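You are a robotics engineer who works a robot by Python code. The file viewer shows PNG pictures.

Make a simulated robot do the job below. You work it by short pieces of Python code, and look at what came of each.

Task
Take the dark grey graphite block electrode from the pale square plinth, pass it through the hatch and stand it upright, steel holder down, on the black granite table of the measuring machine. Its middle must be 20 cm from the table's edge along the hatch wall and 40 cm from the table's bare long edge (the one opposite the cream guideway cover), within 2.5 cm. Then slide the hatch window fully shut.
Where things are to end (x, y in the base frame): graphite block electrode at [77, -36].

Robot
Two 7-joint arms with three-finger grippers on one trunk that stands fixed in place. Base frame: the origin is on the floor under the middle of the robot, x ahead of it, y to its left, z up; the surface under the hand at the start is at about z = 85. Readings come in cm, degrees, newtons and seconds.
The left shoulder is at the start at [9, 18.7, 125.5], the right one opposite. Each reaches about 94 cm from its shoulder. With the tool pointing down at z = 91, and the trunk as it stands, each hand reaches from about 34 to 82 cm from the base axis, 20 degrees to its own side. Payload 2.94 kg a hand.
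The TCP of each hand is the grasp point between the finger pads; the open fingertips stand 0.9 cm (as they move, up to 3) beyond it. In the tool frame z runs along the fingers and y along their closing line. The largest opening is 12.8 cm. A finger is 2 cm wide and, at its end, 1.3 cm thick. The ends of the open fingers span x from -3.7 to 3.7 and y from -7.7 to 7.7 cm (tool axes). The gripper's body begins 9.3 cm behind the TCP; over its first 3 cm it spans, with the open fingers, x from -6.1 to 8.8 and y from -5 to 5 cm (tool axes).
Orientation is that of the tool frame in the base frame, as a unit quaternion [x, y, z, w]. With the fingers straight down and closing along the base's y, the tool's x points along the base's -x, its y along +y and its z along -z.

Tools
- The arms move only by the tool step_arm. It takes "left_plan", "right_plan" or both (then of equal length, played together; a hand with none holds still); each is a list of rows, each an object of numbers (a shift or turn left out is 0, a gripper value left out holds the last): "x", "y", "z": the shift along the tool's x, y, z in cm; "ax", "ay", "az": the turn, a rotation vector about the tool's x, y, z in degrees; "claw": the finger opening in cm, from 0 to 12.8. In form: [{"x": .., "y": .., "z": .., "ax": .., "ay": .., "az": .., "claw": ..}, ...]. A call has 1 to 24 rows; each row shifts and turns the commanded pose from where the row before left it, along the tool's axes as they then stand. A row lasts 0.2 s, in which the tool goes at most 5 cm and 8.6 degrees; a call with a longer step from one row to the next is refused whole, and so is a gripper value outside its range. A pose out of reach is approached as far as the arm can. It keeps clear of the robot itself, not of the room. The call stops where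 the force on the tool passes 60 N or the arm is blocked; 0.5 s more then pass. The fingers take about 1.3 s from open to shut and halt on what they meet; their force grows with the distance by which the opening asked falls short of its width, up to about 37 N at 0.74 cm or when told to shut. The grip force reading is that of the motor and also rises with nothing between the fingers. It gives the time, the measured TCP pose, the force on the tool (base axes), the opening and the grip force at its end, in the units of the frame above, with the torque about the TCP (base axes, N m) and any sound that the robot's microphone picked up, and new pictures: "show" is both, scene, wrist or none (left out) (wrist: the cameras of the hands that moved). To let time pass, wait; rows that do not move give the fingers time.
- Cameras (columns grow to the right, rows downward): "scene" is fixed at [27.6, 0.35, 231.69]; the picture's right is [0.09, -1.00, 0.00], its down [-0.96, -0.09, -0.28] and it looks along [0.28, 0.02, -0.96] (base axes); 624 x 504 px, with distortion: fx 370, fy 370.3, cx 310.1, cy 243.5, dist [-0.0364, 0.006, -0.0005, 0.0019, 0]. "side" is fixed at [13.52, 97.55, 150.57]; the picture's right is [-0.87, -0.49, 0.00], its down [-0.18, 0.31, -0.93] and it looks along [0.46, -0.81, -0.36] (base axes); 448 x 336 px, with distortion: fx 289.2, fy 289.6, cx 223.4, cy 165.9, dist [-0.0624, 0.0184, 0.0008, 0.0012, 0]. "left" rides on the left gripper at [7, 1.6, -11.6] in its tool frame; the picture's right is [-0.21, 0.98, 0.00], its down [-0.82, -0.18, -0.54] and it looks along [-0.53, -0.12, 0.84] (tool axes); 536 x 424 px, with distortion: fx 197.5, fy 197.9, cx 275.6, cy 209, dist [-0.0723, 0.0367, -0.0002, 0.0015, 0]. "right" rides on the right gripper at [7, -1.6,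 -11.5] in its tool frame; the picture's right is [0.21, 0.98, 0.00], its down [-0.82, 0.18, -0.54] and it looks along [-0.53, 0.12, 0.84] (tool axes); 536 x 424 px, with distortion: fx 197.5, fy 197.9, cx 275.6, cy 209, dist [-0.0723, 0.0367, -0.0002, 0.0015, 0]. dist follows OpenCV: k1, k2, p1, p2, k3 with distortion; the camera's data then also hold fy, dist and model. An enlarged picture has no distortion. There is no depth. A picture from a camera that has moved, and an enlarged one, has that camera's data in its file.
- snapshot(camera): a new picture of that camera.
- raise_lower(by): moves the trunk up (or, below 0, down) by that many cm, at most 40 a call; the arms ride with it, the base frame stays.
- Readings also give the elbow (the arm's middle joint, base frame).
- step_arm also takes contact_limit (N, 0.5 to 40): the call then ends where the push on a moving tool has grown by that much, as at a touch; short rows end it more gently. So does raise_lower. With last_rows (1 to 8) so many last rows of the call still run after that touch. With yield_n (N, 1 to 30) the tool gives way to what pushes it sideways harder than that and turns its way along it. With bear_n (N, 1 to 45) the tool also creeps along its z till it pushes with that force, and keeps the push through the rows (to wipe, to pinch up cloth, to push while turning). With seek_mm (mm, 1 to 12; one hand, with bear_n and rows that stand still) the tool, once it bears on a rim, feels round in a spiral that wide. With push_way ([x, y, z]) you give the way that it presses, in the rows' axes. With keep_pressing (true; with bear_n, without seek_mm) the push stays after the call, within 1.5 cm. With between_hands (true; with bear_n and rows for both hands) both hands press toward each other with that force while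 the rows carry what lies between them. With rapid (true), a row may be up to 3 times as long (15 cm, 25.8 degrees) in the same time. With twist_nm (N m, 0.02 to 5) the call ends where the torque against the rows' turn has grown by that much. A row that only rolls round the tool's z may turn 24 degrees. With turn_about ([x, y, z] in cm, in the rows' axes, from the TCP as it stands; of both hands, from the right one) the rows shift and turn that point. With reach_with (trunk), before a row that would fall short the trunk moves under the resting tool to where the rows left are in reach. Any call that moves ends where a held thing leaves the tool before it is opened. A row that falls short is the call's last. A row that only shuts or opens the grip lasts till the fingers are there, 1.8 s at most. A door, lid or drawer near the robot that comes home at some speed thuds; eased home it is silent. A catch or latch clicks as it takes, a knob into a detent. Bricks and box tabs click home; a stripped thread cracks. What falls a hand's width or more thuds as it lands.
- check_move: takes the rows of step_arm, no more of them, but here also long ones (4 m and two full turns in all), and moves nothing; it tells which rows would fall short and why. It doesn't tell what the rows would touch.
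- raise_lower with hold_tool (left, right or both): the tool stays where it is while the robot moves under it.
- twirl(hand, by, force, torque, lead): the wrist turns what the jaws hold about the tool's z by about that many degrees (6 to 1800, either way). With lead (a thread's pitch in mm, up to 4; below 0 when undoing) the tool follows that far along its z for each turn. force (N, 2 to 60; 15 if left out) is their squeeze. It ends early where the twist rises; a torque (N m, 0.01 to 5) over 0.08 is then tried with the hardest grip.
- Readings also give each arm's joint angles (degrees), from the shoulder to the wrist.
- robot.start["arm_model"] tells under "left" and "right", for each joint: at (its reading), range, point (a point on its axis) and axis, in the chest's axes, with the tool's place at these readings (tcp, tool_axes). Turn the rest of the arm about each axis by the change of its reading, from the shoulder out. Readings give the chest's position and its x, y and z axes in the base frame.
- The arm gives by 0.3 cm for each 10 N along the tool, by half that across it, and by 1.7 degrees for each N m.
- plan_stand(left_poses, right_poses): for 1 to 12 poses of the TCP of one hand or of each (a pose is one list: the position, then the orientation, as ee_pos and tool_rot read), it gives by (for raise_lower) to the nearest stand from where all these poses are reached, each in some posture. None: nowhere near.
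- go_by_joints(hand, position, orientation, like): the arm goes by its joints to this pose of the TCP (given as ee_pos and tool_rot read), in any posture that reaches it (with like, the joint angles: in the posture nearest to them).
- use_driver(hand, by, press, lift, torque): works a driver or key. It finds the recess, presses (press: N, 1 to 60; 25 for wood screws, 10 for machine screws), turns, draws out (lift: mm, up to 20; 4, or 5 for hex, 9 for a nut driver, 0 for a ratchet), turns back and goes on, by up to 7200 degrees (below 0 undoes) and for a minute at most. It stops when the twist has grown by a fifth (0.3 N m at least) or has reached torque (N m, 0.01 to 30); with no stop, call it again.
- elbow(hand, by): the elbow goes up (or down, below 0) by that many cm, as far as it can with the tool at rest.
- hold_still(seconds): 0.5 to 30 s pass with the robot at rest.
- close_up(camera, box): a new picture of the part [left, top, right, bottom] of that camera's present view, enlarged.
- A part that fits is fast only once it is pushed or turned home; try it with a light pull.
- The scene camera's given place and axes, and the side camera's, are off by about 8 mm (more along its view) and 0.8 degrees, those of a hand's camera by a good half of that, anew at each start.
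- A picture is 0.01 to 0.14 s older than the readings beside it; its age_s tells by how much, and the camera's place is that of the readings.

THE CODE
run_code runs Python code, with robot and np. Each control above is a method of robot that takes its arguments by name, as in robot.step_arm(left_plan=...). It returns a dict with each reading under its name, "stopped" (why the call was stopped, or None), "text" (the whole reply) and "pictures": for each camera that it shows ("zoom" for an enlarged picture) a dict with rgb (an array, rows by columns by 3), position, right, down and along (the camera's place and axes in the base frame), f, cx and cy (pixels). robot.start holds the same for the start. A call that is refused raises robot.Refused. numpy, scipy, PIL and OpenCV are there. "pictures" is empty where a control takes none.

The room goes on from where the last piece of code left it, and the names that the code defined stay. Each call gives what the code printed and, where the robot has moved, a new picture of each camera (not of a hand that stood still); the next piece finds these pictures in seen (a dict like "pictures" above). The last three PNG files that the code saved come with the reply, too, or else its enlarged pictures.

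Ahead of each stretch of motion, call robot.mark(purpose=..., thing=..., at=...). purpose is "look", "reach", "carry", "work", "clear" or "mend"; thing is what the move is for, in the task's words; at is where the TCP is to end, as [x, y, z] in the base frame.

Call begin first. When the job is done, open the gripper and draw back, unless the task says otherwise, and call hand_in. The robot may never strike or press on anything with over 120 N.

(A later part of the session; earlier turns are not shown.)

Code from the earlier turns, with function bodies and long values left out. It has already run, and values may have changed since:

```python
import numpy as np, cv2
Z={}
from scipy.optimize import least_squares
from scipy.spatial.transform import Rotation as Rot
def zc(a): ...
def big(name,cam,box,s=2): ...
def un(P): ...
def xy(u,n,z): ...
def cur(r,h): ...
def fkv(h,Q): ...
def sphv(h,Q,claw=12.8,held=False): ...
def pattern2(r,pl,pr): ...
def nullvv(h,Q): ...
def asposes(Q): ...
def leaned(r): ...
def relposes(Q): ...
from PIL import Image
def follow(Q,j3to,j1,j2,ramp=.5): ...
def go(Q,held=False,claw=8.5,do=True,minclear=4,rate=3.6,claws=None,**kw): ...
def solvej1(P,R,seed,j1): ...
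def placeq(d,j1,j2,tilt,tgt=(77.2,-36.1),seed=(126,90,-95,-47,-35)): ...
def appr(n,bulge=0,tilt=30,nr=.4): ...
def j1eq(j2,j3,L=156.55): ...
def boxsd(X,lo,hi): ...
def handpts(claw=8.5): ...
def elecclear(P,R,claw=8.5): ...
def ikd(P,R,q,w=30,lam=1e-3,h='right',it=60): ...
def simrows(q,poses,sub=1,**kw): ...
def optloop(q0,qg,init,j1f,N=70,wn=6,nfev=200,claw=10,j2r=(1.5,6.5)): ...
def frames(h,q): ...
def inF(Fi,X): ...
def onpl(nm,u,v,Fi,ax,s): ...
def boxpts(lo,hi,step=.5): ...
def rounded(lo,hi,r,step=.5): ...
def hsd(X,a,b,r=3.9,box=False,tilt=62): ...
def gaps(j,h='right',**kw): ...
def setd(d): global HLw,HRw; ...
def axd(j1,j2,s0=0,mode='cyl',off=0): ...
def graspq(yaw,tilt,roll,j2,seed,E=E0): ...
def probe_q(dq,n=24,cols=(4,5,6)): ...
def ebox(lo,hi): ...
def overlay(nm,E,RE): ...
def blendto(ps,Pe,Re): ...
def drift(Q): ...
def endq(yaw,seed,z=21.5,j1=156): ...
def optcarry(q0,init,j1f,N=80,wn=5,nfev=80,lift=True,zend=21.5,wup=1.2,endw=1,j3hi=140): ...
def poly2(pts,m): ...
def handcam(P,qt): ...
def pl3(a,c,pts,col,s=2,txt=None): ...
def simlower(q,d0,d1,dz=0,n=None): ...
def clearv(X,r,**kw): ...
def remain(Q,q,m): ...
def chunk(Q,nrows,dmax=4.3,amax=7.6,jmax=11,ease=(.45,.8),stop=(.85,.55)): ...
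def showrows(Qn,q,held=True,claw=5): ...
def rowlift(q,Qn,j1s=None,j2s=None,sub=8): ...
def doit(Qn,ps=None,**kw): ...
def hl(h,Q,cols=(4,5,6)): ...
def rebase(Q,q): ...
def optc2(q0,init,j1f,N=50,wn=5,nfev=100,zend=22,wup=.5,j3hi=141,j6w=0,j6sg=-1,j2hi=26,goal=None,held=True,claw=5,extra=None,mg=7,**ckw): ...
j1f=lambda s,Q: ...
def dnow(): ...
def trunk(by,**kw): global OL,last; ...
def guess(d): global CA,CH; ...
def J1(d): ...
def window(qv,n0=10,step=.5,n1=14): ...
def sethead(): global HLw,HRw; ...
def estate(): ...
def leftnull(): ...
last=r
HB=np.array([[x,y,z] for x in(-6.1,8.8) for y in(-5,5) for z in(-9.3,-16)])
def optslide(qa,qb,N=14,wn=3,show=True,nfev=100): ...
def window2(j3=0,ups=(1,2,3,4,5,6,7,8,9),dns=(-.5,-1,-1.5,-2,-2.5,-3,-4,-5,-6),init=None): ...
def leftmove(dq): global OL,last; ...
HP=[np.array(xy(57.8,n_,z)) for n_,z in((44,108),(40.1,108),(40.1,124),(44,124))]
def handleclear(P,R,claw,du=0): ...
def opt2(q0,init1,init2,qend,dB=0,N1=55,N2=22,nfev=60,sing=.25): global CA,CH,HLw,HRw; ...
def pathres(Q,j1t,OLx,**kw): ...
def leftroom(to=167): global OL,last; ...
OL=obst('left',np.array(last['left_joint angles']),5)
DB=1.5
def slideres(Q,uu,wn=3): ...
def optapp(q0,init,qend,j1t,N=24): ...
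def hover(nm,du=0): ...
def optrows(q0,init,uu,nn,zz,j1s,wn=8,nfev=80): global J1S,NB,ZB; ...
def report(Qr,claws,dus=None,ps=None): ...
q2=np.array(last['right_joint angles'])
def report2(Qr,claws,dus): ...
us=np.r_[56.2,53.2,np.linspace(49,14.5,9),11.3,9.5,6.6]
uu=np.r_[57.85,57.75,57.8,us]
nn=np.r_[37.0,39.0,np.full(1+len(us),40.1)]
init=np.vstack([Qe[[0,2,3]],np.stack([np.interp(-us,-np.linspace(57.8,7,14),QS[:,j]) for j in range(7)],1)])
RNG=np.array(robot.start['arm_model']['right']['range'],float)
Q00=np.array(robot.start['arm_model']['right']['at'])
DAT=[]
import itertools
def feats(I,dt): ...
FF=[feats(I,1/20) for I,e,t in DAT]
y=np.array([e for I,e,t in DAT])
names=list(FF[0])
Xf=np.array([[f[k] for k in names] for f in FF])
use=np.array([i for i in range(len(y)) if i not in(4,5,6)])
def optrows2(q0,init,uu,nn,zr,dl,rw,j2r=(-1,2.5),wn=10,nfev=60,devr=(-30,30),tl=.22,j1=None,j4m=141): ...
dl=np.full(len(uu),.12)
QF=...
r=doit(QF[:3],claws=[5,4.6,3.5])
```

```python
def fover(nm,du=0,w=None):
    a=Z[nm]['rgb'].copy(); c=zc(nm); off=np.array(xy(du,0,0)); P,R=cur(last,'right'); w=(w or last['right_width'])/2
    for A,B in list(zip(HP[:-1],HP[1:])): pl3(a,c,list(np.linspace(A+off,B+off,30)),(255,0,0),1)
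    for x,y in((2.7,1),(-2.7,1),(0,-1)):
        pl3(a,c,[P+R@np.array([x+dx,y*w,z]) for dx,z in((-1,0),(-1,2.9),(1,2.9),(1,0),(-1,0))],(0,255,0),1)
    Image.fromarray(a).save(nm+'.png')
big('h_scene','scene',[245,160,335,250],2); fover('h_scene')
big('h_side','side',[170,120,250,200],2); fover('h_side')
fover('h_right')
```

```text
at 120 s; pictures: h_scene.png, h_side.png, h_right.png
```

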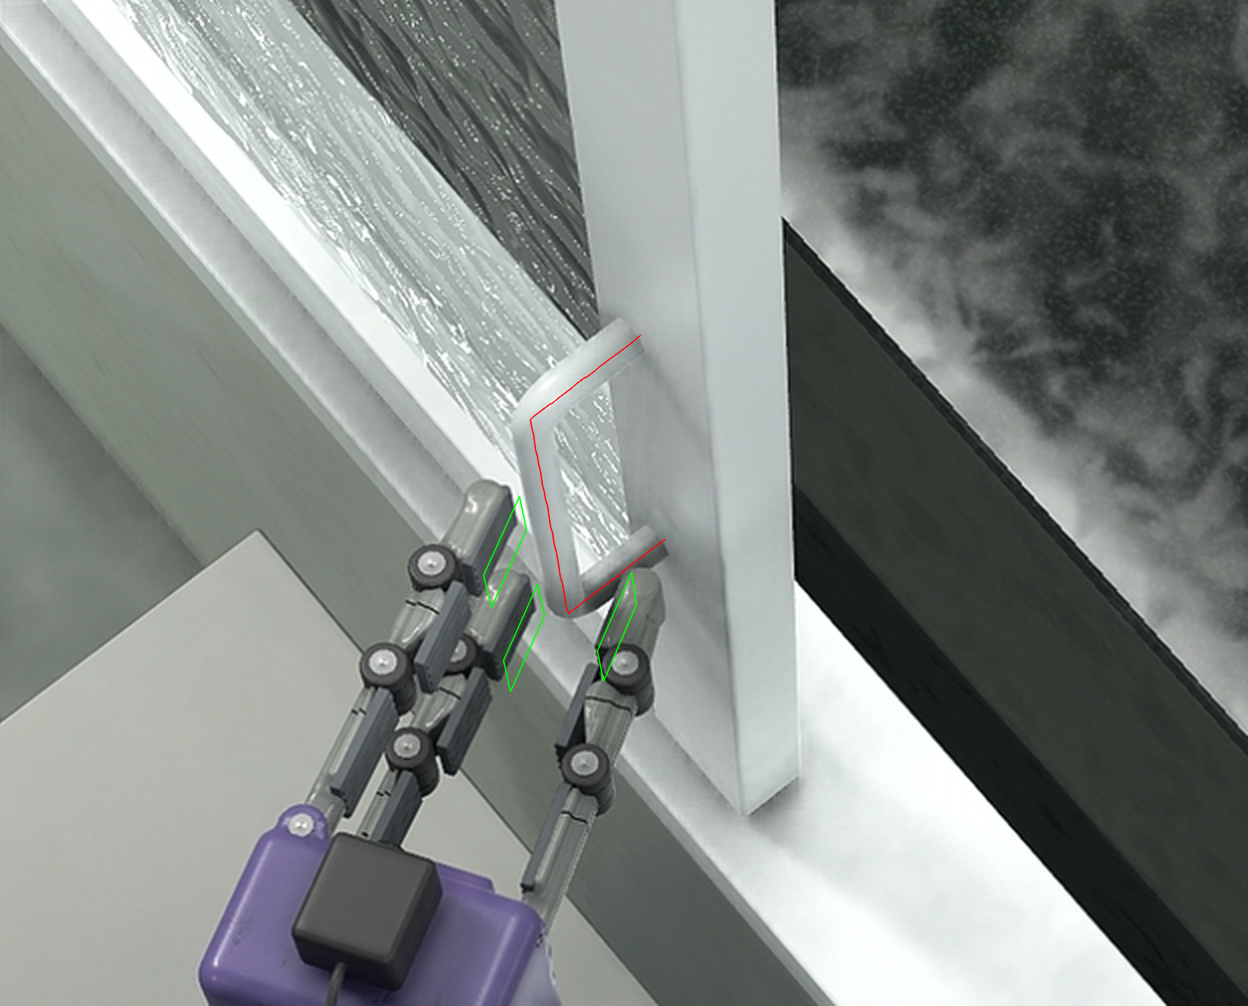

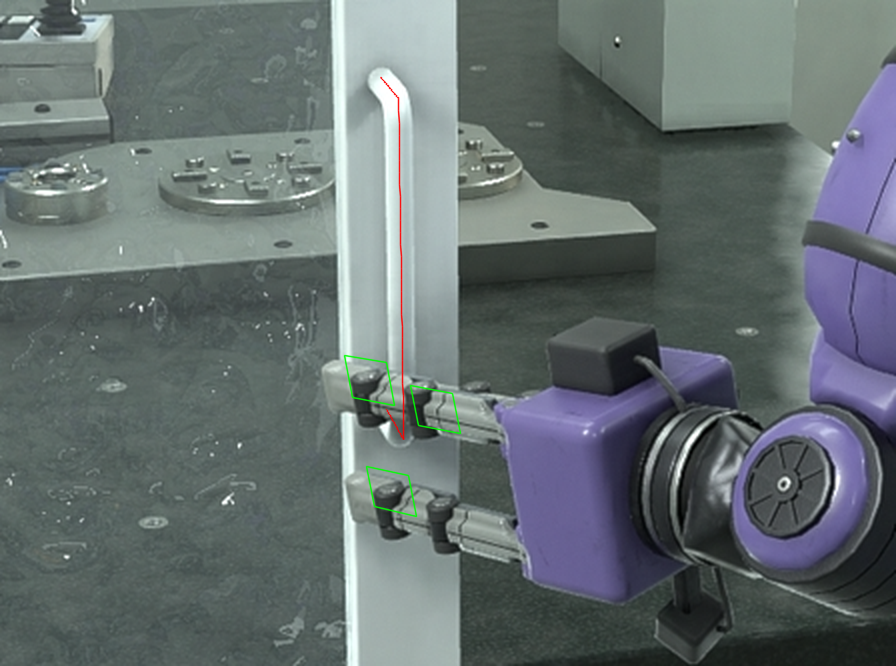

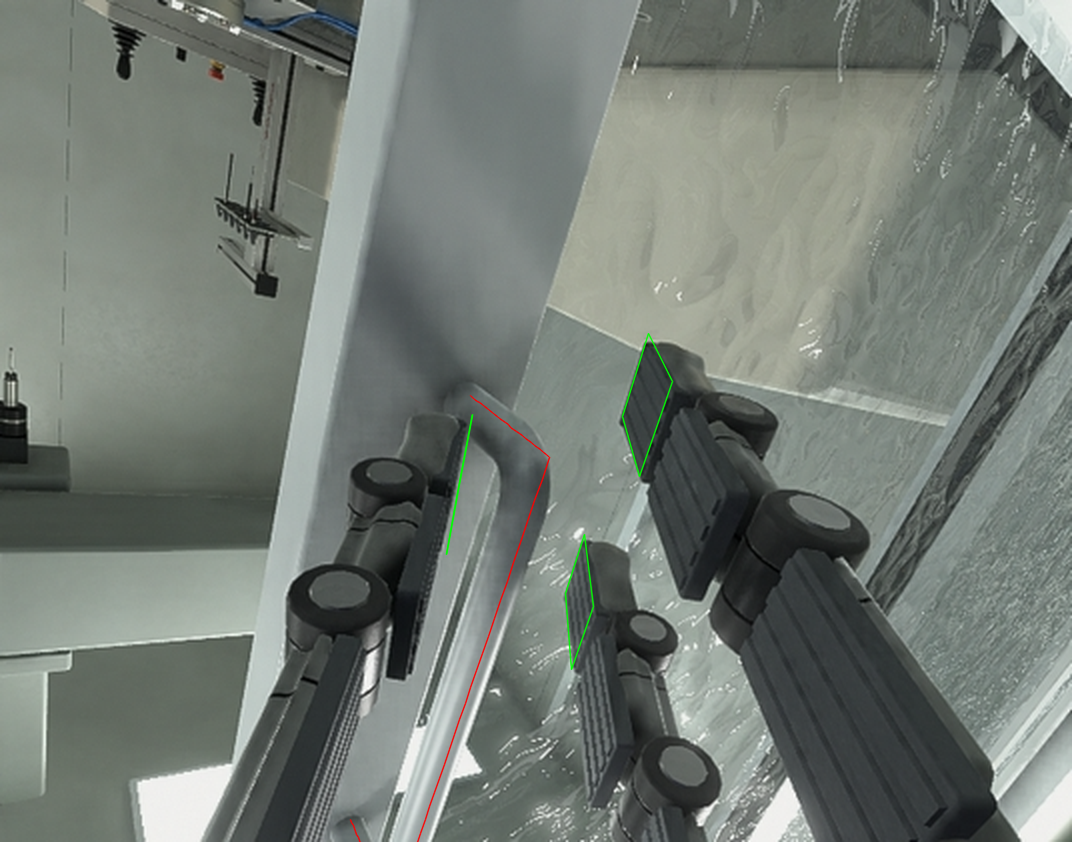

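```python
print(un(np.array(HP)).round(1))
HP=[np.array(xy(57.75,43.9,108.2)),np.array(xy(57.75,40.45,108.2)),np.array(xy(57.75,40.45,124.2)),np.array(xy(57.75,43.9,124.2))]
def barof(p,R,w):
    # u of the bar when it lies on the upper finger's pad, and where along the pad it lies
    best=None
    for x in(-3.7,-1.7):
        a=un((p+R@np.array([x,w/2-.65,0]))[None])[0]; d=un(R[:,2][None])[0]; s=(40.45-a[1])/d[1]; u=a[0]+s*d[0]
        if best is None or u<best[0]: best=(u,s)
    return best
def plan_slide(us,ups,init,j2hi,rw=10,nn=40.4,zr=(108.0,109.2),**kw):
    q=np.array(last['right_joint angles']); ups=np.broadcast_to(ups,len(us)); dl=ups+.05; Q=init
    for it in range(3):
        Q=optrows2(q,Q,us,nn,zr,dl,rw,j2r=(-1,j2hi),wn=30,nfev=60,**kw); A=np.vstack([q,Q])
        got=np.array([simrows(A[i],asposes(Q[i:i+1]))[0][0]-Q[i,0] for i in range(len(Q))]); dl=dl+ups-got
    return Q
def report3(Q,claws):
    ps=relposes(Q); claws=np.broadcast_to(claws,len(ps)); q=np.array(last['right_joint angles']); S_=simrows(q,asposes(Q)); P0,R0=cur(last,'right')
    X,r_,_,_=sphv('right',S_,2.4); D=clearv(X,r_,other=OL,skip=('head','lintel','sash','handle','jamb','sill','table'))
    for i,(p,R) in enumerate(ps):
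        B=un((p+R[:,2]*DB)[None])[0]; zn=un(R[:,2][None])[0]; ub,s=barof(p,R,claws[i]); hc=handleclear(p[None],R[None],claws[i],min(0,ub-57.75))
        print(i+1,S_[i].round(1),'B',B.round(1),'bar %.1f pad %.1f'%(ub,s),'dev %.0f tilt %.0f roll %.0f'%(np.degrees(np.arctan2(-zn[0],zn[1])),np.degrees(np.arcsin(R[2,2])),np.degrees(np.arcsin(R[2,1]))),'step %.1f/%.1f'%(np.linalg.norm(p-P0),np.degrees(Rot.from_matrix(R0.T@R).magnitude())),'gap',gaps(S_[i])[2],'clr',[round(float(a[0]),1) for a in hc],'%.0f'%min(v[i].min() for v in D.values())); P0,R0=p,R
    print(pattern2(last,None,ps))
Pm,Rm=cur(last,'right'); print(un((Pm+Rm[:,2]*DB)[None]),barof(Pm,Rm,3.43),barof(Pm,Rm,2.4))
us=57.8-np.cumsum([.8,1.6,2.6,3.3,3.7,4.1,4.4,4.4,4.4,4.4,4.4,4.1,3.3,2.2,1.2,2.2])
print(us)
Bu=un(np.array([p+R[:,2]*DB for p,R in asposes(QF[2:])]))[:,0]
init=np.stack([np.interp(-us,-Bu,QF[2:,j]) for j in range(7)],1)
QG=plan_slide(us,np.r_[0,0,0,np.full(len(us)-3,.02)],init,np.r_[3.3,np.linspace(3.3,2.8,len(us)-1),3.5])
report3(QG,np.r_[3.4,2.8,np.full(len(us)-2,2.4)])
```

```text
[[ 57.8  44.  108. ]
 [ 57.8  40.1 108. ]
 [ 57.8  40.1 124. ]
 [ 57.8  44.  124. ]]
[[ 57.64  39.99 108.89]] (np.float64(59.32365468384142), np.float64(2.523793935665075)) (np.float64(58.72946531410639), np.float64(2.213277448189106))
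[57.  55.4 52.8 49.5 45.8 41.7 37.3 32.9 28.5 24.1 19.7 15.6 12.3 10.1
  8.9  6.7]
cost 14.56 off [-0.04 -0.03 -0.01]
cost 13.52 off [-0.04 -0.03 -0.01]
cost 13.16 off [-0.04 -0.03 -0.01]
1 [ 157.     3.4 -135.8   92.6 -116.7   79.2  -38.9] B [ 57.   40.4 109. ] bar 58.4 pad 2.0 dev -28 tilt -9 roll -6 step 0.7/2.6 gap -0.05 clr [0.4, 0.9, 43.4] 10
2 [ 157.     3.3 -134.8   92.4 -112.3   81.2  -40.7] B [ 55.4  40.4 108.6] bar 56.5 pad 1.7 dev -24 tilt -10 roll -7 step 1.5/4.4 gap -0.05 clr [-0.1, 1.2, 42.6] 10
3 [ 157.     3.3 -133.3   92.  -105.7   85.   -42.1] B [ 52.8  40.4 108.4] bar 53.6 pad 1.5 dev -17 tilt -12 roll -8 step 2.4/6.8 gap -0.03 clr [-0.0, 1.4, 41.6] 10
4 [ 157.     3.2 -132.1   91.8  -98.9   90.2  -41.5] B [ 49.5  40.4 108.5] bar 50.3 pad 1.3 dev -9 tilt -12 roll -8 step 3.1/8.0 gap -0.02 clr [0.0, 1.7, 40.5] 10
5 [ 157.     3.2 -131.7   92.6  -92.9   95.6  -38.3] B [ 45.8  40.4 108.8] bar 46.6 pad 1.3 dev -1 tilt -11 roll -8 step 3.5/7.9 gap -0.02 clr [0.1, 1.6, 39.0] 10
6 [ 157.1    3.1 -132.    95.   -87.8  100.5  -33. ] B [ 41.7  40.4 109. ] bar 42.4 pad 1.2 dev 6 tilt -9 roll -7 step 3.9/7.3 gap -0.03 clr [0.1, 1.4, 35.1] 10
7 [ 157.1    3.  -132.8   99.2  -83.4  104.4  -26.2] B [ 37.3  40.4 109. ] bar 38.0 pad 1.3 dev 11 tilt -5 roll -6 step 4.3/6.4 gap -0.05 clr [0.0, 1.4, 30.7] 10
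8 [ 157.1    3.  -133.9  104.6  -79.7  106.8  -18.9] B [ 32.9  40.4 108.9] bar 33.6 pad 1.3 dev 14 tilt -2 roll -5 step 4.3/5.0 gap -0.07 clr [-0.1, 1.4, 26.3] 10
9 [ 157.1    2.9 -134.9  110.9  -76.4  107.9  -11.3] B [ 28.5  40.4 108.8] bar 29.2 pad 1.4 dev 16 tilt 1 roll -4 step 4.3/3.7 gap -0.08 clr [-0.1, 1.5, 21.9] 10
10 [ 157.2    2.8 -135.7  117.5  -73.3  107.9   -3.7] B [ 24.1  40.4 108.9] bar 24.8 pad 1.4 dev 18 tilt 3 roll -3 step 4.4/2.9 gap -0.1 clr [-0.2, 1.3, 17.5] 10
11 [ 157.2    2.8 -136.4  124.3  -70.5  107.     4. ] B [ 19.7  40.4 109.1] bar 20.3 pad 1.5 dev 19 tilt 5 roll -2 step 4.4/2.2 gap -0.11 clr [-0.2, 1.2, 13.2] 10
12 [ 157.2    2.7 -136.7  131.1  -68.5  104.6   12. ] B [ 15.6  40.4 109.2] bar 16.2 pad 1.5 dev 19 tilt 6 roll -1 step 4.1/1.4 gap -0.12 clr [-0.2, 1.2, 9.1] 9
13 [ 157.2    2.6 -136.6  136.7  -67.4  101.7   19.6] B [ 12.3  40.4 109.2] bar 12.8 pad 1.7 dev 19 tilt 5 roll 1 step 3.3/2.4 gap -0.12 clr [-0.2, 1.2, 5.9] 8
14 [ 157.3    2.5 -136.7  139.9  -66.4   99.3   25.5] B [ 10.1  40.4 109.2] bar 10.4 pad 1.7 dev 20 tilt 4 roll 4 step 2.2/3.1 gap -0.13 clr [-0.2, 1.1, 3.9] 8
15 [ 157.3    2.6 -137.1  141.1  -65.5   98.    29.1] B [  8.9  40.4 109.2] bar 9.0 pad 1.8 dev 21 tilt 4 roll 7 step 1.2/2.8 gap -0.14 clr [-0.2, 1.1, 2.8] 8
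16 [ 157.3    3.2 -138.4  142.   -62.9   95.3   35.6] B [  6.7  40.4 109.2] bar 6.4 pad 1.9 dev 26 tilt 3 roll 13 step 2.1/7.3 gap -0.15 clr [-0.1, 0.9, 1.4] 8
r:..........xxxxxx  meet the robot's body short by 3.6 cm and 2.0 degrees
at 120 s; pictures: scene, side
```

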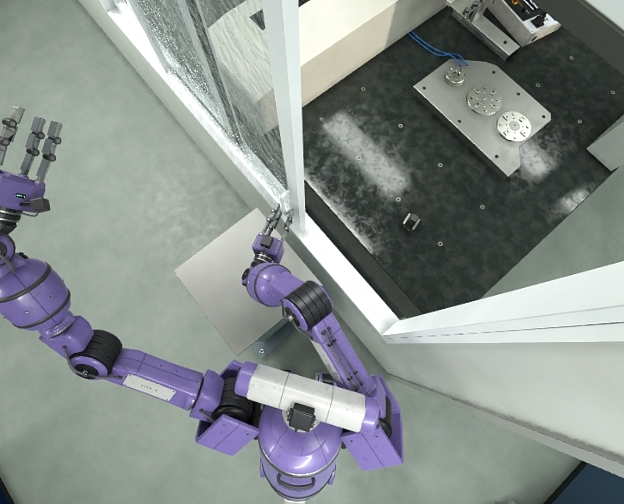

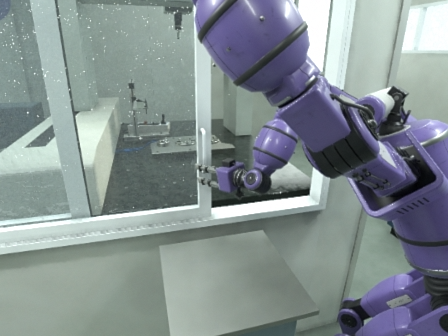

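```python
V={}
for up,j2e in((0,2.8),(-.02,2.8),(0,1.0)):
    Q=plan_slide(us,np.r_[0,0,0,np.full(len(us)-3,up)],QG,np.r_[3.3,np.linspace(3.3,j2e,len(us)-1),j2e+1.5]); V[up,j2e]=Q
    print(up,j2e,pattern2(last,None,relposes(Q)))
report3(V[0,2.8],np.r_[3.4,2.8,np.full(len(us)-2,2.4)])
```

```text
cost 12.09 off [-0.04 -0.03 -0.01]
cost 11.2 off [-0.04 -0.03 -0.01]
cost 10.9 off [-0.04 -0.03 -0.01]
0 2.8 r:............xxxx  meet the robot's body short by 1.4 cm and 1.0 degrees
cost 10.27 off [-0.04 -0.03 -0.01]
cost 9.54 off [-0.04 -0.03 -0.01]
cost 9.28 off [-0.04 -0.03 -0.01]
-0.02 2.8 r:...............x  meet the robot's body short by 0.9 cm and 3.0 degrees
cost 17.15 off [-0.04 -0.03 -0.01]
cost 15.79 off [-0.04 -0.03 -0.01]
cost 15.33 off [-0.04 -0.03 -0.01]
0 1.0 r:...............x  meet the robot's body short by 1.1 cm and 3.0 degrees
1 [ 157.     3.4 -135.8   92.5 -116.7   79.3  -38.7] B [ 57.   40.4 109.1] bar 58.4 pad 2.0 dev -28 tilt -9 roll -5 step 0.7/2.7 gap -0.05 clr [0.4, 0.9, 43.4] 10
2 [ 157.     3.3 -134.7   92.4 -112.3   81.4  -40.1] B [ 55.4  40.4 108.7] bar 56.4 pad 1.7 dev -23 tilt -10 roll -6 step 1.5/4.3 gap -0.05 clr [-0.1, 1.2, 42.7] 10
3 [ 157.     3.3 -133.3   92.  -105.9   85.3  -41.2] B [ 52.8  40.4 108.5] bar 53.6 pad 1.5 dev -17 tilt -11 roll -7 step 2.4/6.7 gap -0.03 clr [-0.0, 1.4, 41.7] 10
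4 [ 157.     3.2 -132.1   91.9  -99.2   90.4  -40.4] B [ 49.5  40.4 108.6] bar 50.3 pad 1.3 dev -9 tilt -12 roll -7 step 3.1/7.9 gap -0.02 clr [0.0, 1.7, 40.5] 10
5 [ 157.     3.2 -131.7   92.8  -93.3   95.7  -37.3] B [ 45.8  40.4 108.8] bar 46.6 pad 1.3 dev -1 tilt -11 roll -7 step 3.5/7.8 gap -0.01 clr [0.1, 1.6, 39.0] 10
6 [ 157.     3.1 -131.9   95.3  -88.2  100.6  -32.1] B [ 41.7  40.4 108.9] bar 42.4 pad 1.2 dev 5 tilt -8 roll -6 step 3.9/7.2 gap -0.02 clr [0.0, 1.4, 35.1] 10
7 [ 157.     3.1 -132.7   99.4  -83.7  104.5  -25.5] B [ 37.3  40.4 108.9] bar 38.0 pad 1.3 dev 11 tilt -5 roll -5 step 4.3/6.3 gap -0.03 clr [-0.0, 1.4, 30.7] 10
8 [ 157.     3.1 -133.8  104.8  -79.9  107.   -18.4] B [ 32.9  40.4 108.9] bar 33.6 pad 1.3 dev 14 tilt -2 roll -4 step 4.3/5.0 gap -0.04 clr [-0.1, 1.4, 26.3] 10
9 [ 157.     3.  -134.7  111.   -76.6  108.1  -10.9] B [ 28.5  40.4 108.8] bar 29.2 pad 1.4 dev 16 tilt 1 roll -4 step 4.3/3.8 gap -0.04 clr [-0.1, 1.5, 21.9] 10
10 [ 157.     3.  -135.6  117.5  -73.4  108.2   -3.3] B [ 24.1  40.4 108.9] bar 24.7 pad 1.4 dev 18 tilt 3 roll -3 step 4.4/3.0 gap -0.05 clr [-0.2, 1.3, 17.5] 10
11 [ 157.     3.  -136.3  124.3  -70.6  107.1    4.5] B [ 19.7  40.4 109. ] bar 20.3 pad 1.5 dev 19 tilt 5 roll -2 step 4.4/2.1 gap -0.06 clr [-0.2, 1.2, 13.2] 10
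12 [ 157.     2.9 -136.5  131.2  -68.7  104.7   12.5] B [ 15.6  40.4 109.1] bar 16.2 pad 1.5 dev 19 tilt 5 roll -1 step 4.1/1.3 gap -0.06 clr [-0.2, 1.2, 9.1] 9
13 [ 157.     2.7 -136.5  136.8  -67.6  101.9   20. ] B [ 12.3  40.4 109.2] bar 12.8 pad 1.7 dev 19 tilt 5 roll 1 step 3.3/2.1 gap -0.06 clr [-0.2, 1.2, 5.9] 8
14 [ 157.     2.7 -136.6  140.   -66.6   99.7   25.6] B [ 10.1  40.4 109.2] bar 10.4 pad 1.7 dev 20 tilt 4 roll 4 step 2.2/2.7 gap -0.06 clr [-0.2, 1.2, 3.9] 8
15 [ 157.     2.9 -136.9  141.1  -65.6   98.4   28.6] B [  8.9  40.4 109.2] bar 9.1 pad 1.7 dev 21 tilt 4 roll 6 step 1.1/2.5 gap -0.06 clr [-0.2, 1.1, 2.8] 8
16 [ 157.     4.3 -138.1  141.9  -62.9   95.9   33.5] B [  6.7  40.4 109.2] bar 6.5 pad 1.8 dev 26 tilt 3 roll 11 step 2.1/6.8 gap -0.07 clr [-0.1, 0.9, 1.4] 9
r:............xxxx  meet the robot's body short by 1.4 cm and 1.0 degrees
at 120 s; pictures: scene, side
```

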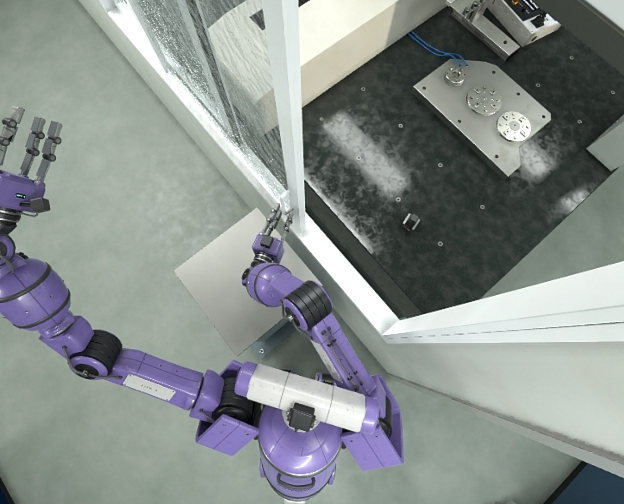

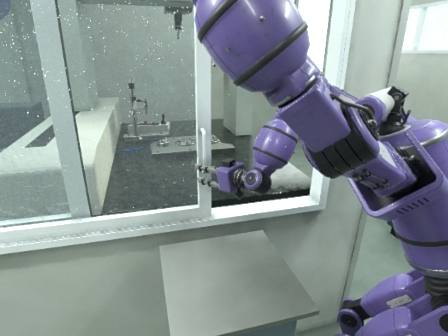

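```python
for up,j2e in((-.04,2.8),(-.02,1.5),(-.03,2.0),(-.06,2.0)):
    Q=plan_slide(us,np.r_[0,0,0,np.full(len(us)-3,up)],QG,np.r_[3.3,np.linspace(3.3,j2e,len(us)-1),j2e+.3]); V[up,j2e]=Q
    print(up,j2e,pattern2(last,None,relposes(Q)))
report3(V[-.03,2.0],np.r_[3.4,2.8,np.full(len(us)-2,2.4)])
```

```text
cost 9.34 off [-0.04 -0.03 -0.01]
cost 8.8 off [-0.04 -0.03 -0.01]
cost 8.55 off [-0.04 -0.03 -0.01]
-0.04 2.8 r:................
cost 14.21 off [-0.04 -0.03 -0.01]
cost 13.22 off [-0.04 -0.03 -0.01]
cost 12.87 off [-0.04 -0.03 -0.01]
-0.02 1.5 r:................
cost 11.96 off [-0.04 -0.03 -0.01]
cost 11.19 off [-0.04 -0.03 -0.01]
cost 10.88 off [-0.04 -0.03 -0.01]
-0.03 2.0 r:................
cost 9.38 off [-0.04 -0.03 -0.01]
cost 8.83 off [-0.04 -0.03 -0.01]
cost 8.58 off [-0.04 -0.03 -0.01]
-0.06 2.0 r:................
1 [ 157.     3.4 -135.8   92.5 -116.7   79.4  -38.6] B [ 57.   40.4 109.1] bar 58.4 pad 2.0 dev -28 tilt -9 roll -5 step 0.7/2.7 gap -0.05 clr [0.4, 0.9, 43.4] 10
2 [ 157.     3.2 -134.7   92.3 -112.3   81.6  -40. ] B [ 55.4  40.4 108.8] bar 56.4 pad 1.7 dev -23 tilt -10 roll -6 step 1.5/4.3 gap -0.05 clr [-0.1, 1.2, 42.7] 10
3 [ 157.     3.2 -133.3   92.  -106.    85.5  -41. ] B [ 52.8  40.4 108.6] bar 53.6 pad 1.5 dev -17 tilt -11 roll -7 step 2.4/6.7 gap -0.03 clr [-0.0, 1.4, 41.7] 10
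4 [ 157.     3.1 -132.2   91.9  -99.3   90.6  -40.1] B [ 49.5  40.4 108.6] bar 50.3 pad 1.3 dev -9 tilt -11 roll -7 step 3.1/7.8 gap -0.01 clr [0.0, 1.7, 40.5] 10
5 [ 156.9    3.  -131.8   92.8  -93.5   96.   -37. ] B [ 45.8  40.4 108.8] bar 46.5 pad 1.3 dev -1 tilt -10 roll -7 step 3.5/7.7 gap 0.0 clr [0.0, 1.6, 39.0] 10
6 [ 156.9    2.9 -132.1   95.2  -88.4  100.8  -31.8] B [ 41.7  40.4 108.9] bar 42.4 pad 1.3 dev 5 tilt -8 roll -6 step 3.9/7.2 gap 0.01 clr [0.0, 1.5, 35.1] 10
7 [ 156.9    2.9 -132.9   99.4  -83.9  104.7  -25.2] B [ 37.3  40.4 108.9] bar 38.0 pad 1.3 dev 10 tilt -5 roll -5 step 4.3/6.3 gap 0.01 clr [-0.0, 1.4, 30.7] 10
8 [ 156.8    2.8 -133.9  104.7  -80.1  107.3  -18.1] B [ 32.9  40.4 108.9] bar 33.6 pad 1.3 dev 14 tilt -1 roll -4 step 4.3/5.0 gap 0.01 clr [-0.1, 1.4, 26.3] 10
9 [ 156.8    2.8 -134.9  110.9  -76.7  108.4  -10.7] B [ 28.5  40.4 108.8] bar 29.2 pad 1.4 dev 16 tilt 1 roll -4 step 4.3/3.8 gap 0.01 clr [-0.1, 1.5, 21.9] 10
10 [ 156.7    2.7 -135.8  117.4  -73.5  108.5   -3.1] B [ 24.1  40.4 108.9] bar 24.7 pad 1.5 dev 18 tilt 4 roll -3 step 4.4/3.0 gap 0.01 clr [-0.2, 1.3, 17.5] 10
11 [ 156.7    2.7 -136.5  124.1  -70.5  107.6    4.5] B [ 19.7  40.4 109.1] bar 20.3 pad 1.5 dev 19 tilt 6 roll -2 step 4.4/2.2 gap 0.02 clr [-0.2, 1.2, 13.2] 10
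12 [ 156.7    2.6 -136.7  130.9  -68.5  105.3   12.2] B [ 15.6  40.4 109.2] bar 16.2 pad 1.5 dev 19 tilt 6 roll -1 step 4.1/1.2 gap 0.03 clr [-0.2, 1.1, 9.1] 9
13 [ 156.6    2.6 -136.7  136.4  -67.3  102.4   19.5] B [ 12.3  40.4 109.2] bar 12.8 pad 1.7 dev 19 tilt 5 roll 1 step 3.3/2.1 gap 0.04 clr [-0.2, 1.2, 5.9] 9
14 [ 156.6    2.5 -136.8  139.6  -66.3  100.1   25.2] B [ 10.1  40.4 109.2] bar 10.4 pad 1.7 dev 20 tilt 5 roll 4 step 2.2/2.8 gap 0.04 clr [-0.2, 1.1, 3.9] 8
15 [ 156.6    2.5 -137.2  140.8  -65.4   98.8   28.7] B [  8.9  40.4 109.2] bar 9.1 pad 1.8 dev 21 tilt 4 roll 6 step 1.2/2.6 gap 0.05 clr [-0.2, 1.1, 2.8] 8
16 [ 156.5    2.9 -138.4  142.   -63.    96.1   35.5] B [  6.7  40.4 109.2] bar 6.4 pad 1.9 dev 25 tilt 4 roll 12 step 2.1/7.0 gap 0.05 clr [-0.1, 0.9, 1.4] 8
r:................
at 120 s; pictures: scene, side
```

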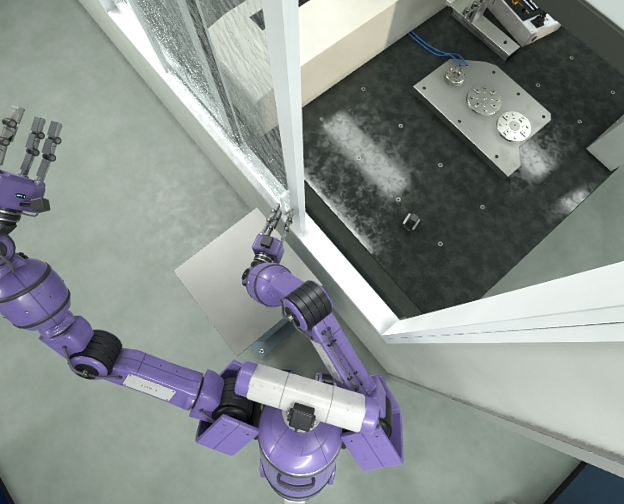

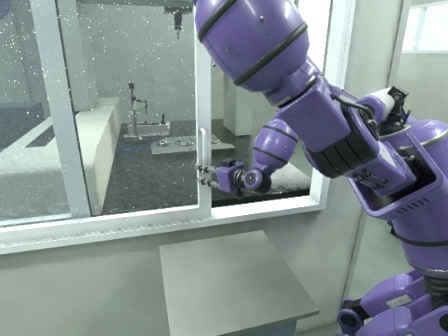

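```python
st1=[.8,1.6,2.6,3.3,3.7,3.7,3.0,1.6]; st2=[1.6,3.0,4.2,4.4,4.4,4.2,3.3,2.2,1.3,1.9]
us2=57.8-np.cumsum(st1+st2); print(us2)
init=np.stack([np.interp(-us2,-us,V[-.03,2.0][:,j]) for j in range(7)],1)
QH=plan_slide(us2,np.r_[np.zeros(8),np.full(10,-.02)],init,np.r_[3.3,np.linspace(3.3,2.4,len(us2)-1),2.8],nn=np.r_[40.5,40.55,40.5,np.full(15,40.4)])
report3(QH,np.r_[2.9,np.full(len(us2)-1,2.4)])
pe=relposes(QH)[-1][0]
robot.mark(purpose='work',thing='hatch window',at=[round(float(v),1) for v in pe])
r=doit(QH[:8],claws=[2.9]+[2.4]*7)
if r:
    Pm,Rm=cur(last,'right'); ub,s=barof(Pm,Rm,r['right_width']); print(leaned(r),ub,s,r['right_ft_torque'])
    big('h_right','right',[130,60,430,300],2); fover('h_right',ub-57.75)
```

```text
[57.  55.4 52.8 49.5 45.8 42.1 39.1 37.5 35.9 32.9 28.7 24.3 19.9 15.7
 12.4 10.2  8.9  7. ]
cost 13.58 off [-0.04 -0.03 -0.01]
cost 10.83 off [-0.04 -0.03 -0.01]
cost 10.66 off [-0.04 -0.03 -0.01]
1 [ 157.     3.4 -135.9   92.5 -116.7   79.4  -38.7] B [ 57.   40.5 109.1] bar 58.1 pad 1.7 dev -28 tilt -9 roll -6 step 0.8/2.7 gap -0.05 clr [0.2, 0.9, 43.4] 10
2 [ 157.     3.3 -134.9   92.3 -112.4   81.5  -40.2] B [ 55.4  40.6 108.8] bar 56.2 pad 1.4 dev -23 tilt -10 roll -6 step 1.5/4.3 gap -0.05 clr [-0.0, 1.1, 42.7] 10
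3 [ 157.     3.2 -133.4   92.  -106.    85.4  -41.2] B [ 52.8  40.5 108.6] bar 53.6 pad 1.4 dev -17 tilt -11 roll -7 step 2.5/6.7 gap -0.03 clr [0.0, 1.3, 41.7] 10
4 [ 157.     3.2 -132.1   92.   -99.3   90.5  -40.2] B [ 49.5  40.4 108.6] bar 50.3 pad 1.3 dev -9 tilt -12 roll -7 step 3.1/7.8 gap -0.02 clr [0.0, 1.7, 40.5] 10
5 [ 157.     3.1 -131.7   92.9  -93.5   95.9  -36.5] B [ 45.8  40.4 108.8] bar 46.5 pad 1.3 dev -1 tilt -10 roll -6 step 3.5/7.9 gap -0.01 clr [0.0, 1.6, 39.1] 10
6 [ 157.     3.  -131.9   95.   -88.8  100.4  -31. ] B [ 42.1  40.4 109. ] bar 42.8 pad 1.3 dev 5 tilt -8 roll -5 step 3.5/6.9 gap -0.02 clr [0.0, 1.5, 35.5] 10
7 [ 157.     3.  -132.5   97.5  -85.5  103.3  -26.1] B [ 39.1  40.4 109. ] bar 39.7 pad 1.3 dev 9 tilt -6 roll -3 step 2.9/4.8 gap -0.02 clr [-0.0, 1.4, 32.5] 10
8 [ 157.     2.9 -132.8   99.2  -84.   104.5  -23.5] B [ 37.5  40.4 109. ] bar 38.1 pad 1.3 dev 10 tilt -5 roll -3 step 1.6/2.2 gap -0.03 clr [-0.0, 1.4, 30.9] 10
9 [ 157.     2.9 -133.2  101.   -82.6  105.5  -21.1] B [ 35.9  40.4 108.9] bar 36.5 pad 1.3 dev 12 tilt -4 roll -3 step 1.6/1.8 gap -0.03 clr [-0.1, 1.4, 29.3] 10
10 [ 157.     2.8 -133.9  105.   -80.2  106.9  -16.7] B [ 32.9  40.4 108.8] bar 33.5 pad 1.3 dev 14 tilt -2 roll -3 step 3.0/3.0 gap -0.03 clr [-0.1, 1.5, 26.3] 10
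11 [ 156.9    2.8 -134.8  111.   -77.1  108.1  -10.5] B [ 28.7  40.4 108.8] bar 29.4 pad 1.4 dev 16 tilt 1 roll -3 step 4.1/3.6 gap -0.03 clr [-0.1, 1.5, 22.1] 10
12 [ 156.9    2.8 -135.6  117.5  -73.9  108.3   -3.4] B [ 24.3  40.4 108.8] bar 25.0 pad 1.5 dev 17 tilt 4 roll -3 step 4.4/2.9 gap -0.03 clr [-0.2, 1.3, 17.7] 10
13 [ 156.9    2.8 -136.3  124.2  -70.9  107.5    4.1] B [ 19.9  40.4 109.1] bar 20.5 pad 1.5 dev 19 tilt 5 roll -2 step 4.4/2.2 gap -0.03 clr [-0.2, 1.2, 13.4] 10
14 [ 156.9    2.7 -136.6  131.1  -68.8  105.1   12.2] B [ 15.7  40.4 109.2] bar 16.3 pad 1.5 dev 19 tilt 6 roll -1 step 4.2/1.3 gap -0.02 clr [-0.2, 1.2, 9.2] 9
15 [ 156.8    2.7 -136.5  136.6  -67.6  102.3   19.5] B [ 12.4  40.4 109.2] bar 12.9 pad 1.7 dev 19 tilt 5 roll 1 step 3.3/2.3 gap -0.02 clr [-0.2, 1.2, 6.0] 8
16 [ 156.8    2.7 -136.7  139.7  -66.5  100.    25.3] B [ 10.2  40.4 109.2] bar 10.5 pad 1.7 dev 20 tilt 4 roll 4 step 2.2/2.9 gap -0.01 clr [-0.2, 1.1, 4.0] 8
17 [ 156.8    2.7 -137.   141.   -65.5   98.5   29.1] B [  8.9  40.4 109.2] bar 9.0 pad 1.8 dev 21 tilt 4 roll 6 step 1.3/2.9 gap -0.01 clr [-0.2, 1.1, 2.8] 8
18 [ 156.8    3.1 -138.1  142.   -63.4   96.3   34.8] B [  7.   40.4 109.2] bar 6.8 pad 1.9 dev 25 tilt 4 roll 11 step 1.8/5.9 gap -0.01 clr [-0.1, 0.9, 1.5] 8
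r:..................
r:........
t 121.9 [54.52, -0.82, 109.05] [156.8, 2.7, -133.2, 99.2, -84.3, 104.1, -23.5] F [0.4, 1.8, -0.2] w 2.34 | stop: None {"right joints allow a turn about the tool's z of": [10.0, -20.0], 'stops so far': 23}
gaps [0.98 0.75 0.01] grip 0.7
False 38.35622958739418 1.0947085351117722 [-0.04, 0.01, 0.04]
at 122 s; pictures: scene, right, side, h_right.png
```

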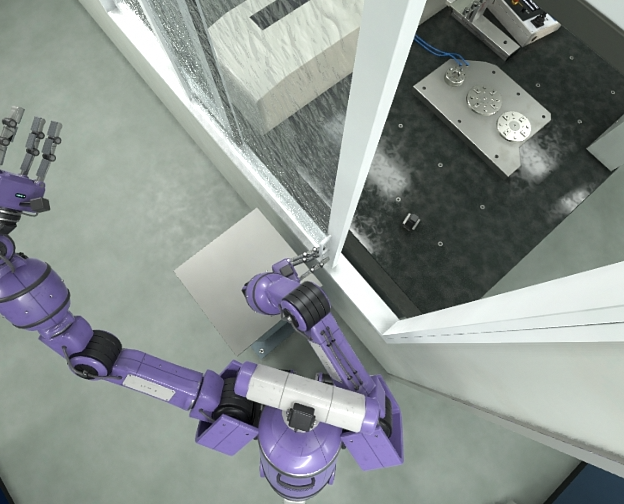

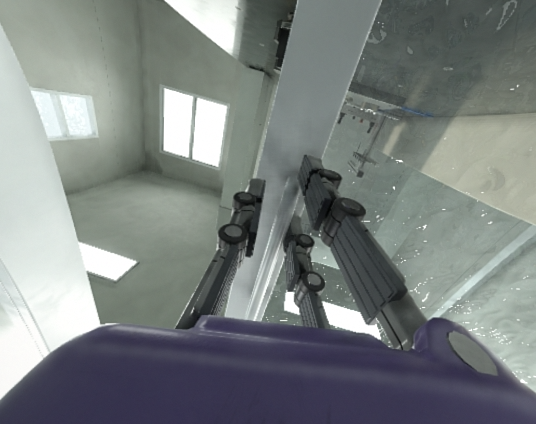

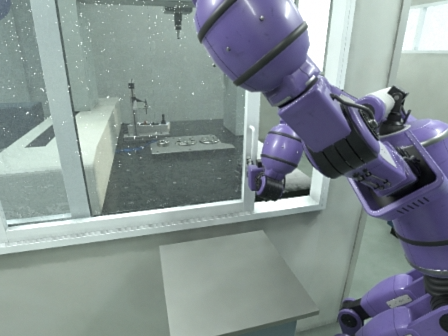

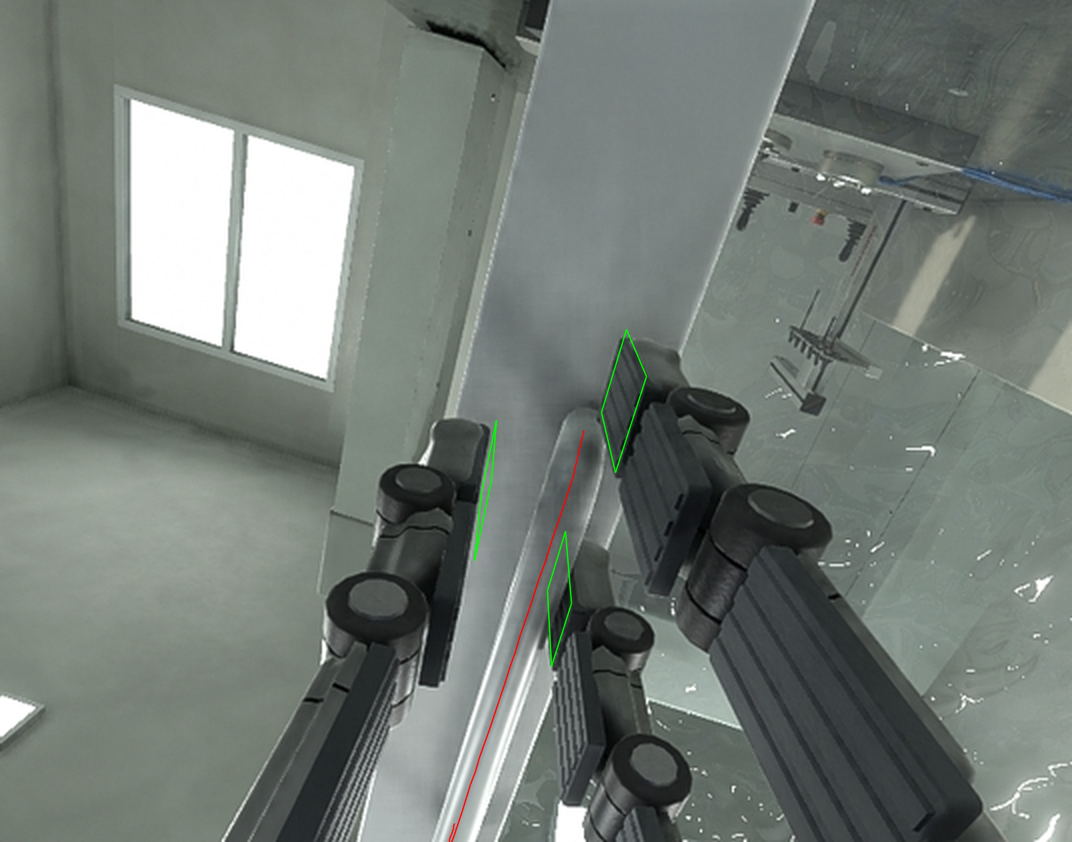

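```python
Pm,Rm=cur(last,'right'); B0=un((Pm+Rm[:,2]*DB)[None])[0]; print(B0)
us3=np.r_[B0[0]-np.cumsum([1.6,3.0,4.2,4.4,4.4,4.2,3.3,2.1,1.1]),8.5,7.6,6.7]; print(us3)
init=np.stack([np.interp(-us3,-us2,QH[:,j]) for j in range(7)],1)
for up in(0.02,0,-.02):
    V[up]=plan_slide(us3,up,init,np.r_[2.8,np.linspace(2.7,1.9,9),2.0,2.2,2.5],nn=np.r_[40.5,np.full(len(us3)-1,40.45)],zr=(108.0,109.1))
    print(up,pattern2(last,None,relposes(V[up])))
report3(V[0],2.34)
```

```text
[ 37.71  40.6  108.92]
[36.11 33.11 28.91 24.51 20.11 15.91 12.61 10.51  9.41  8.5   7.6   6.7 ]
cost 13.66 off [-0.06 -0.05 -0.03]
cost 14.85 off [-0.06 -0.05 -0.03]
cost 14.85 off [-0.06 -0.05 -0.03]
0.02 r:.......xx...  meet the robot's body short by 1.4 cm and 2.0 degrees
cost 10.91 off [-0.06 -0.05 -0.03]
cost 11.64 off [-0.06 -0.05 -0.03]
cost 11.62 off [-0.06 -0.05 -0.03]
0 r:............
cost 8.56 off [-0.06 -0.05 -0.03]
cost 8.94 off [-0.06 -0.05 -0.03]
cost 8.91 off [-0.06 -0.05 -0.03]
-0.02 r:............
1 [ 156.8    2.7 -133.4  101.6  -83.3  104.8  -22.3] B [ 36.1  40.5 108.6] bar 36.8 pad 1.2 dev 11 tilt -4 roll -4 step 1.6/1.8 gap 0.01 clr [0.0, 1.4, 29.5] 10
2 [ 156.8    2.6 -133.9  105.9  -81.2  106.2  -19.6] B [ 33.1  40.4 108.5] bar 33.8 pad 1.3 dev 12 tilt -2 roll -6 step 3.0/3.4 gap 0.0 clr [-0.0, 1.4, 26.5] 10
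3 [ 156.8    2.5 -134.8  111.4  -77.7  107.9  -14.3] B [ 28.9  40.4 108.7] bar 29.7 pad 1.3 dev 15 tilt 1 roll -7 step 4.1/4.3 gap -0.01 clr [-0.1, 1.5, 22.4] 10
4 [ 156.8    2.4 -135.8  117.4  -74.1  108.4   -6.4] B [ 24.5  40.4 109. ] bar 25.2 pad 1.4 dev 17 tilt 4 roll -6 step 4.3/3.6 gap -0.02 clr [-0.1, 1.3, 18.0] 10
5 [ 156.8    2.3 -136.6  123.9  -70.8  107.2    2.9] B [ 20.1  40.4 109.1] bar 20.8 pad 1.5 dev 19 tilt 6 roll -3 step 4.4/3.3 gap -0.02 clr [-0.2, 1.2, 13.6] 10
6 [ 156.8    2.2 -136.9  130.6  -68.6  104.6   12.2] B [ 15.9  40.4 109.1] bar 16.5 pad 1.5 dev 19 tilt 6 roll -1 step 4.2/2.7 gap -0.02 clr [-0.2, 1.1, 9.5] 9
7 [ 156.8    2.1 -136.9  136.1  -67.4  101.7   19.8] B [ 12.6  40.4 109.1] bar 13.0 pad 1.7 dev 19 tilt 5 roll 2 step 3.3/2.4 gap -0.03 clr [-0.2, 1.1, 6.2] 9
8 [ 156.8    2.  -136.9  139.4  -66.7   99.5   25.3] B [ 10.5  40.4 109.1] bar 10.8 pad 1.7 dev 20 tilt 4 roll 4 step 2.1/2.5 gap -0.03 clr [-0.2, 1.1, 4.2] 8
9 [ 156.8    2.  -137.1  140.7  -66.1   98.3   28.5] B [  9.4  40.4 109.1] bar 9.6 pad 1.7 dev 20 tilt 4 roll 6 step 1.1/2.1 gap -0.03 clr [-0.2, 1.1, 3.3] 8
10 [ 156.8    2.1 -137.5  141.4  -65.2   97.2   31.4] B [  8.5  40.4 109.1] bar 8.5 pad 1.8 dev 22 tilt 4 roll 8 step 0.9/2.6 gap -0.03 clr [-0.1, 1.0, 2.5] 8
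11 [ 156.8    2.3 -138.   141.7  -64.    96.1   34.2] B [  7.6  40.4 109.1] bar 7.4 pad 1.8 dev 24 tilt 4 roll 11 step 0.9/3.1 gap -0.03 clr [-0.1, 0.9, 1.9] 8
12 [ 156.8    2.6 -138.7  141.9  -62.9   95.    36.9] B [  6.7  40.4 109.1] bar 6.3 pad 1.9 dev 26 tilt 4 roll 14 step 0.8/3.4 gap -0.03 clr [-0.2, 0.8, 1.4] 8
r:............
at 122 s; pictures: scene, side
```

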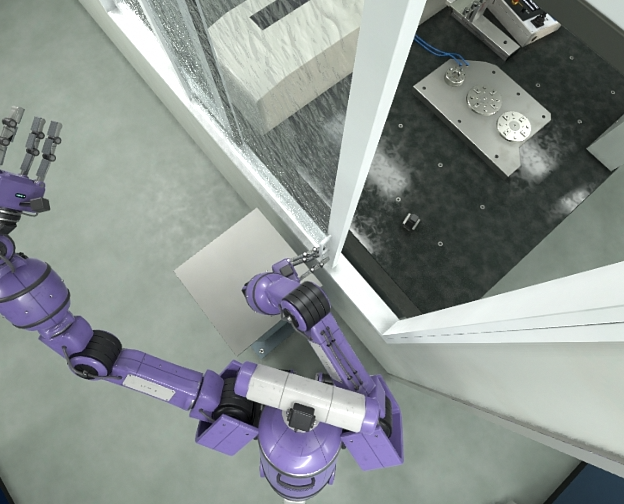

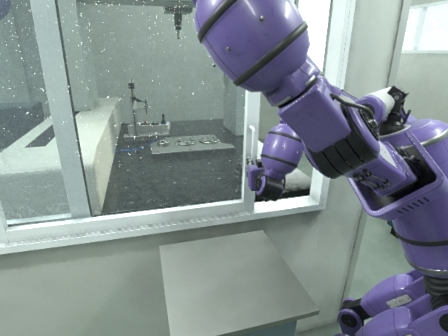

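```python
robot.mark(purpose='work',thing='hatch window',at=[round(float(v),1) for v in relposes(V[0])[-2][0]])
r=doit(V[0][:9])
if r:
    Pm,Rm=cur(last,'right'); ub,s=barof(Pm,Rm,r['right_width']); print(leaned(r),ub,s,r['right_ft_torque'])
    big('h_right','right',[130,60,430,300],2); fover('h_right',ub-57.75)
    big('h_scene','scene',[340,270,450,370],2)
```

```text
r:.........
t 123.8 [37.96, -17.08, 108.95] [157.3, 2.0, -136.6, 133.4, -67.6, 102.9, 16.1] F [-0.3, -1.2, -0.5] w 2.34 | stop: None {'right hand out of reach, approached as far as the arm can': "row 7 (row 7: the arm would meet the robot's body; short by 1.7 cm and 1.0 degrees)", "right joints allow a turn about the tool's z of": [0.0, 0.0], 'stops so far': 23}
gaps [ 1.03  0.65 -0.14] grip 0.1
False 14.727607839201617 1.8109052338494736 [0.01, 0.01, 0.01]
at 124 s; pictures: scene, right, side, h_right.png, h_scene.png
```

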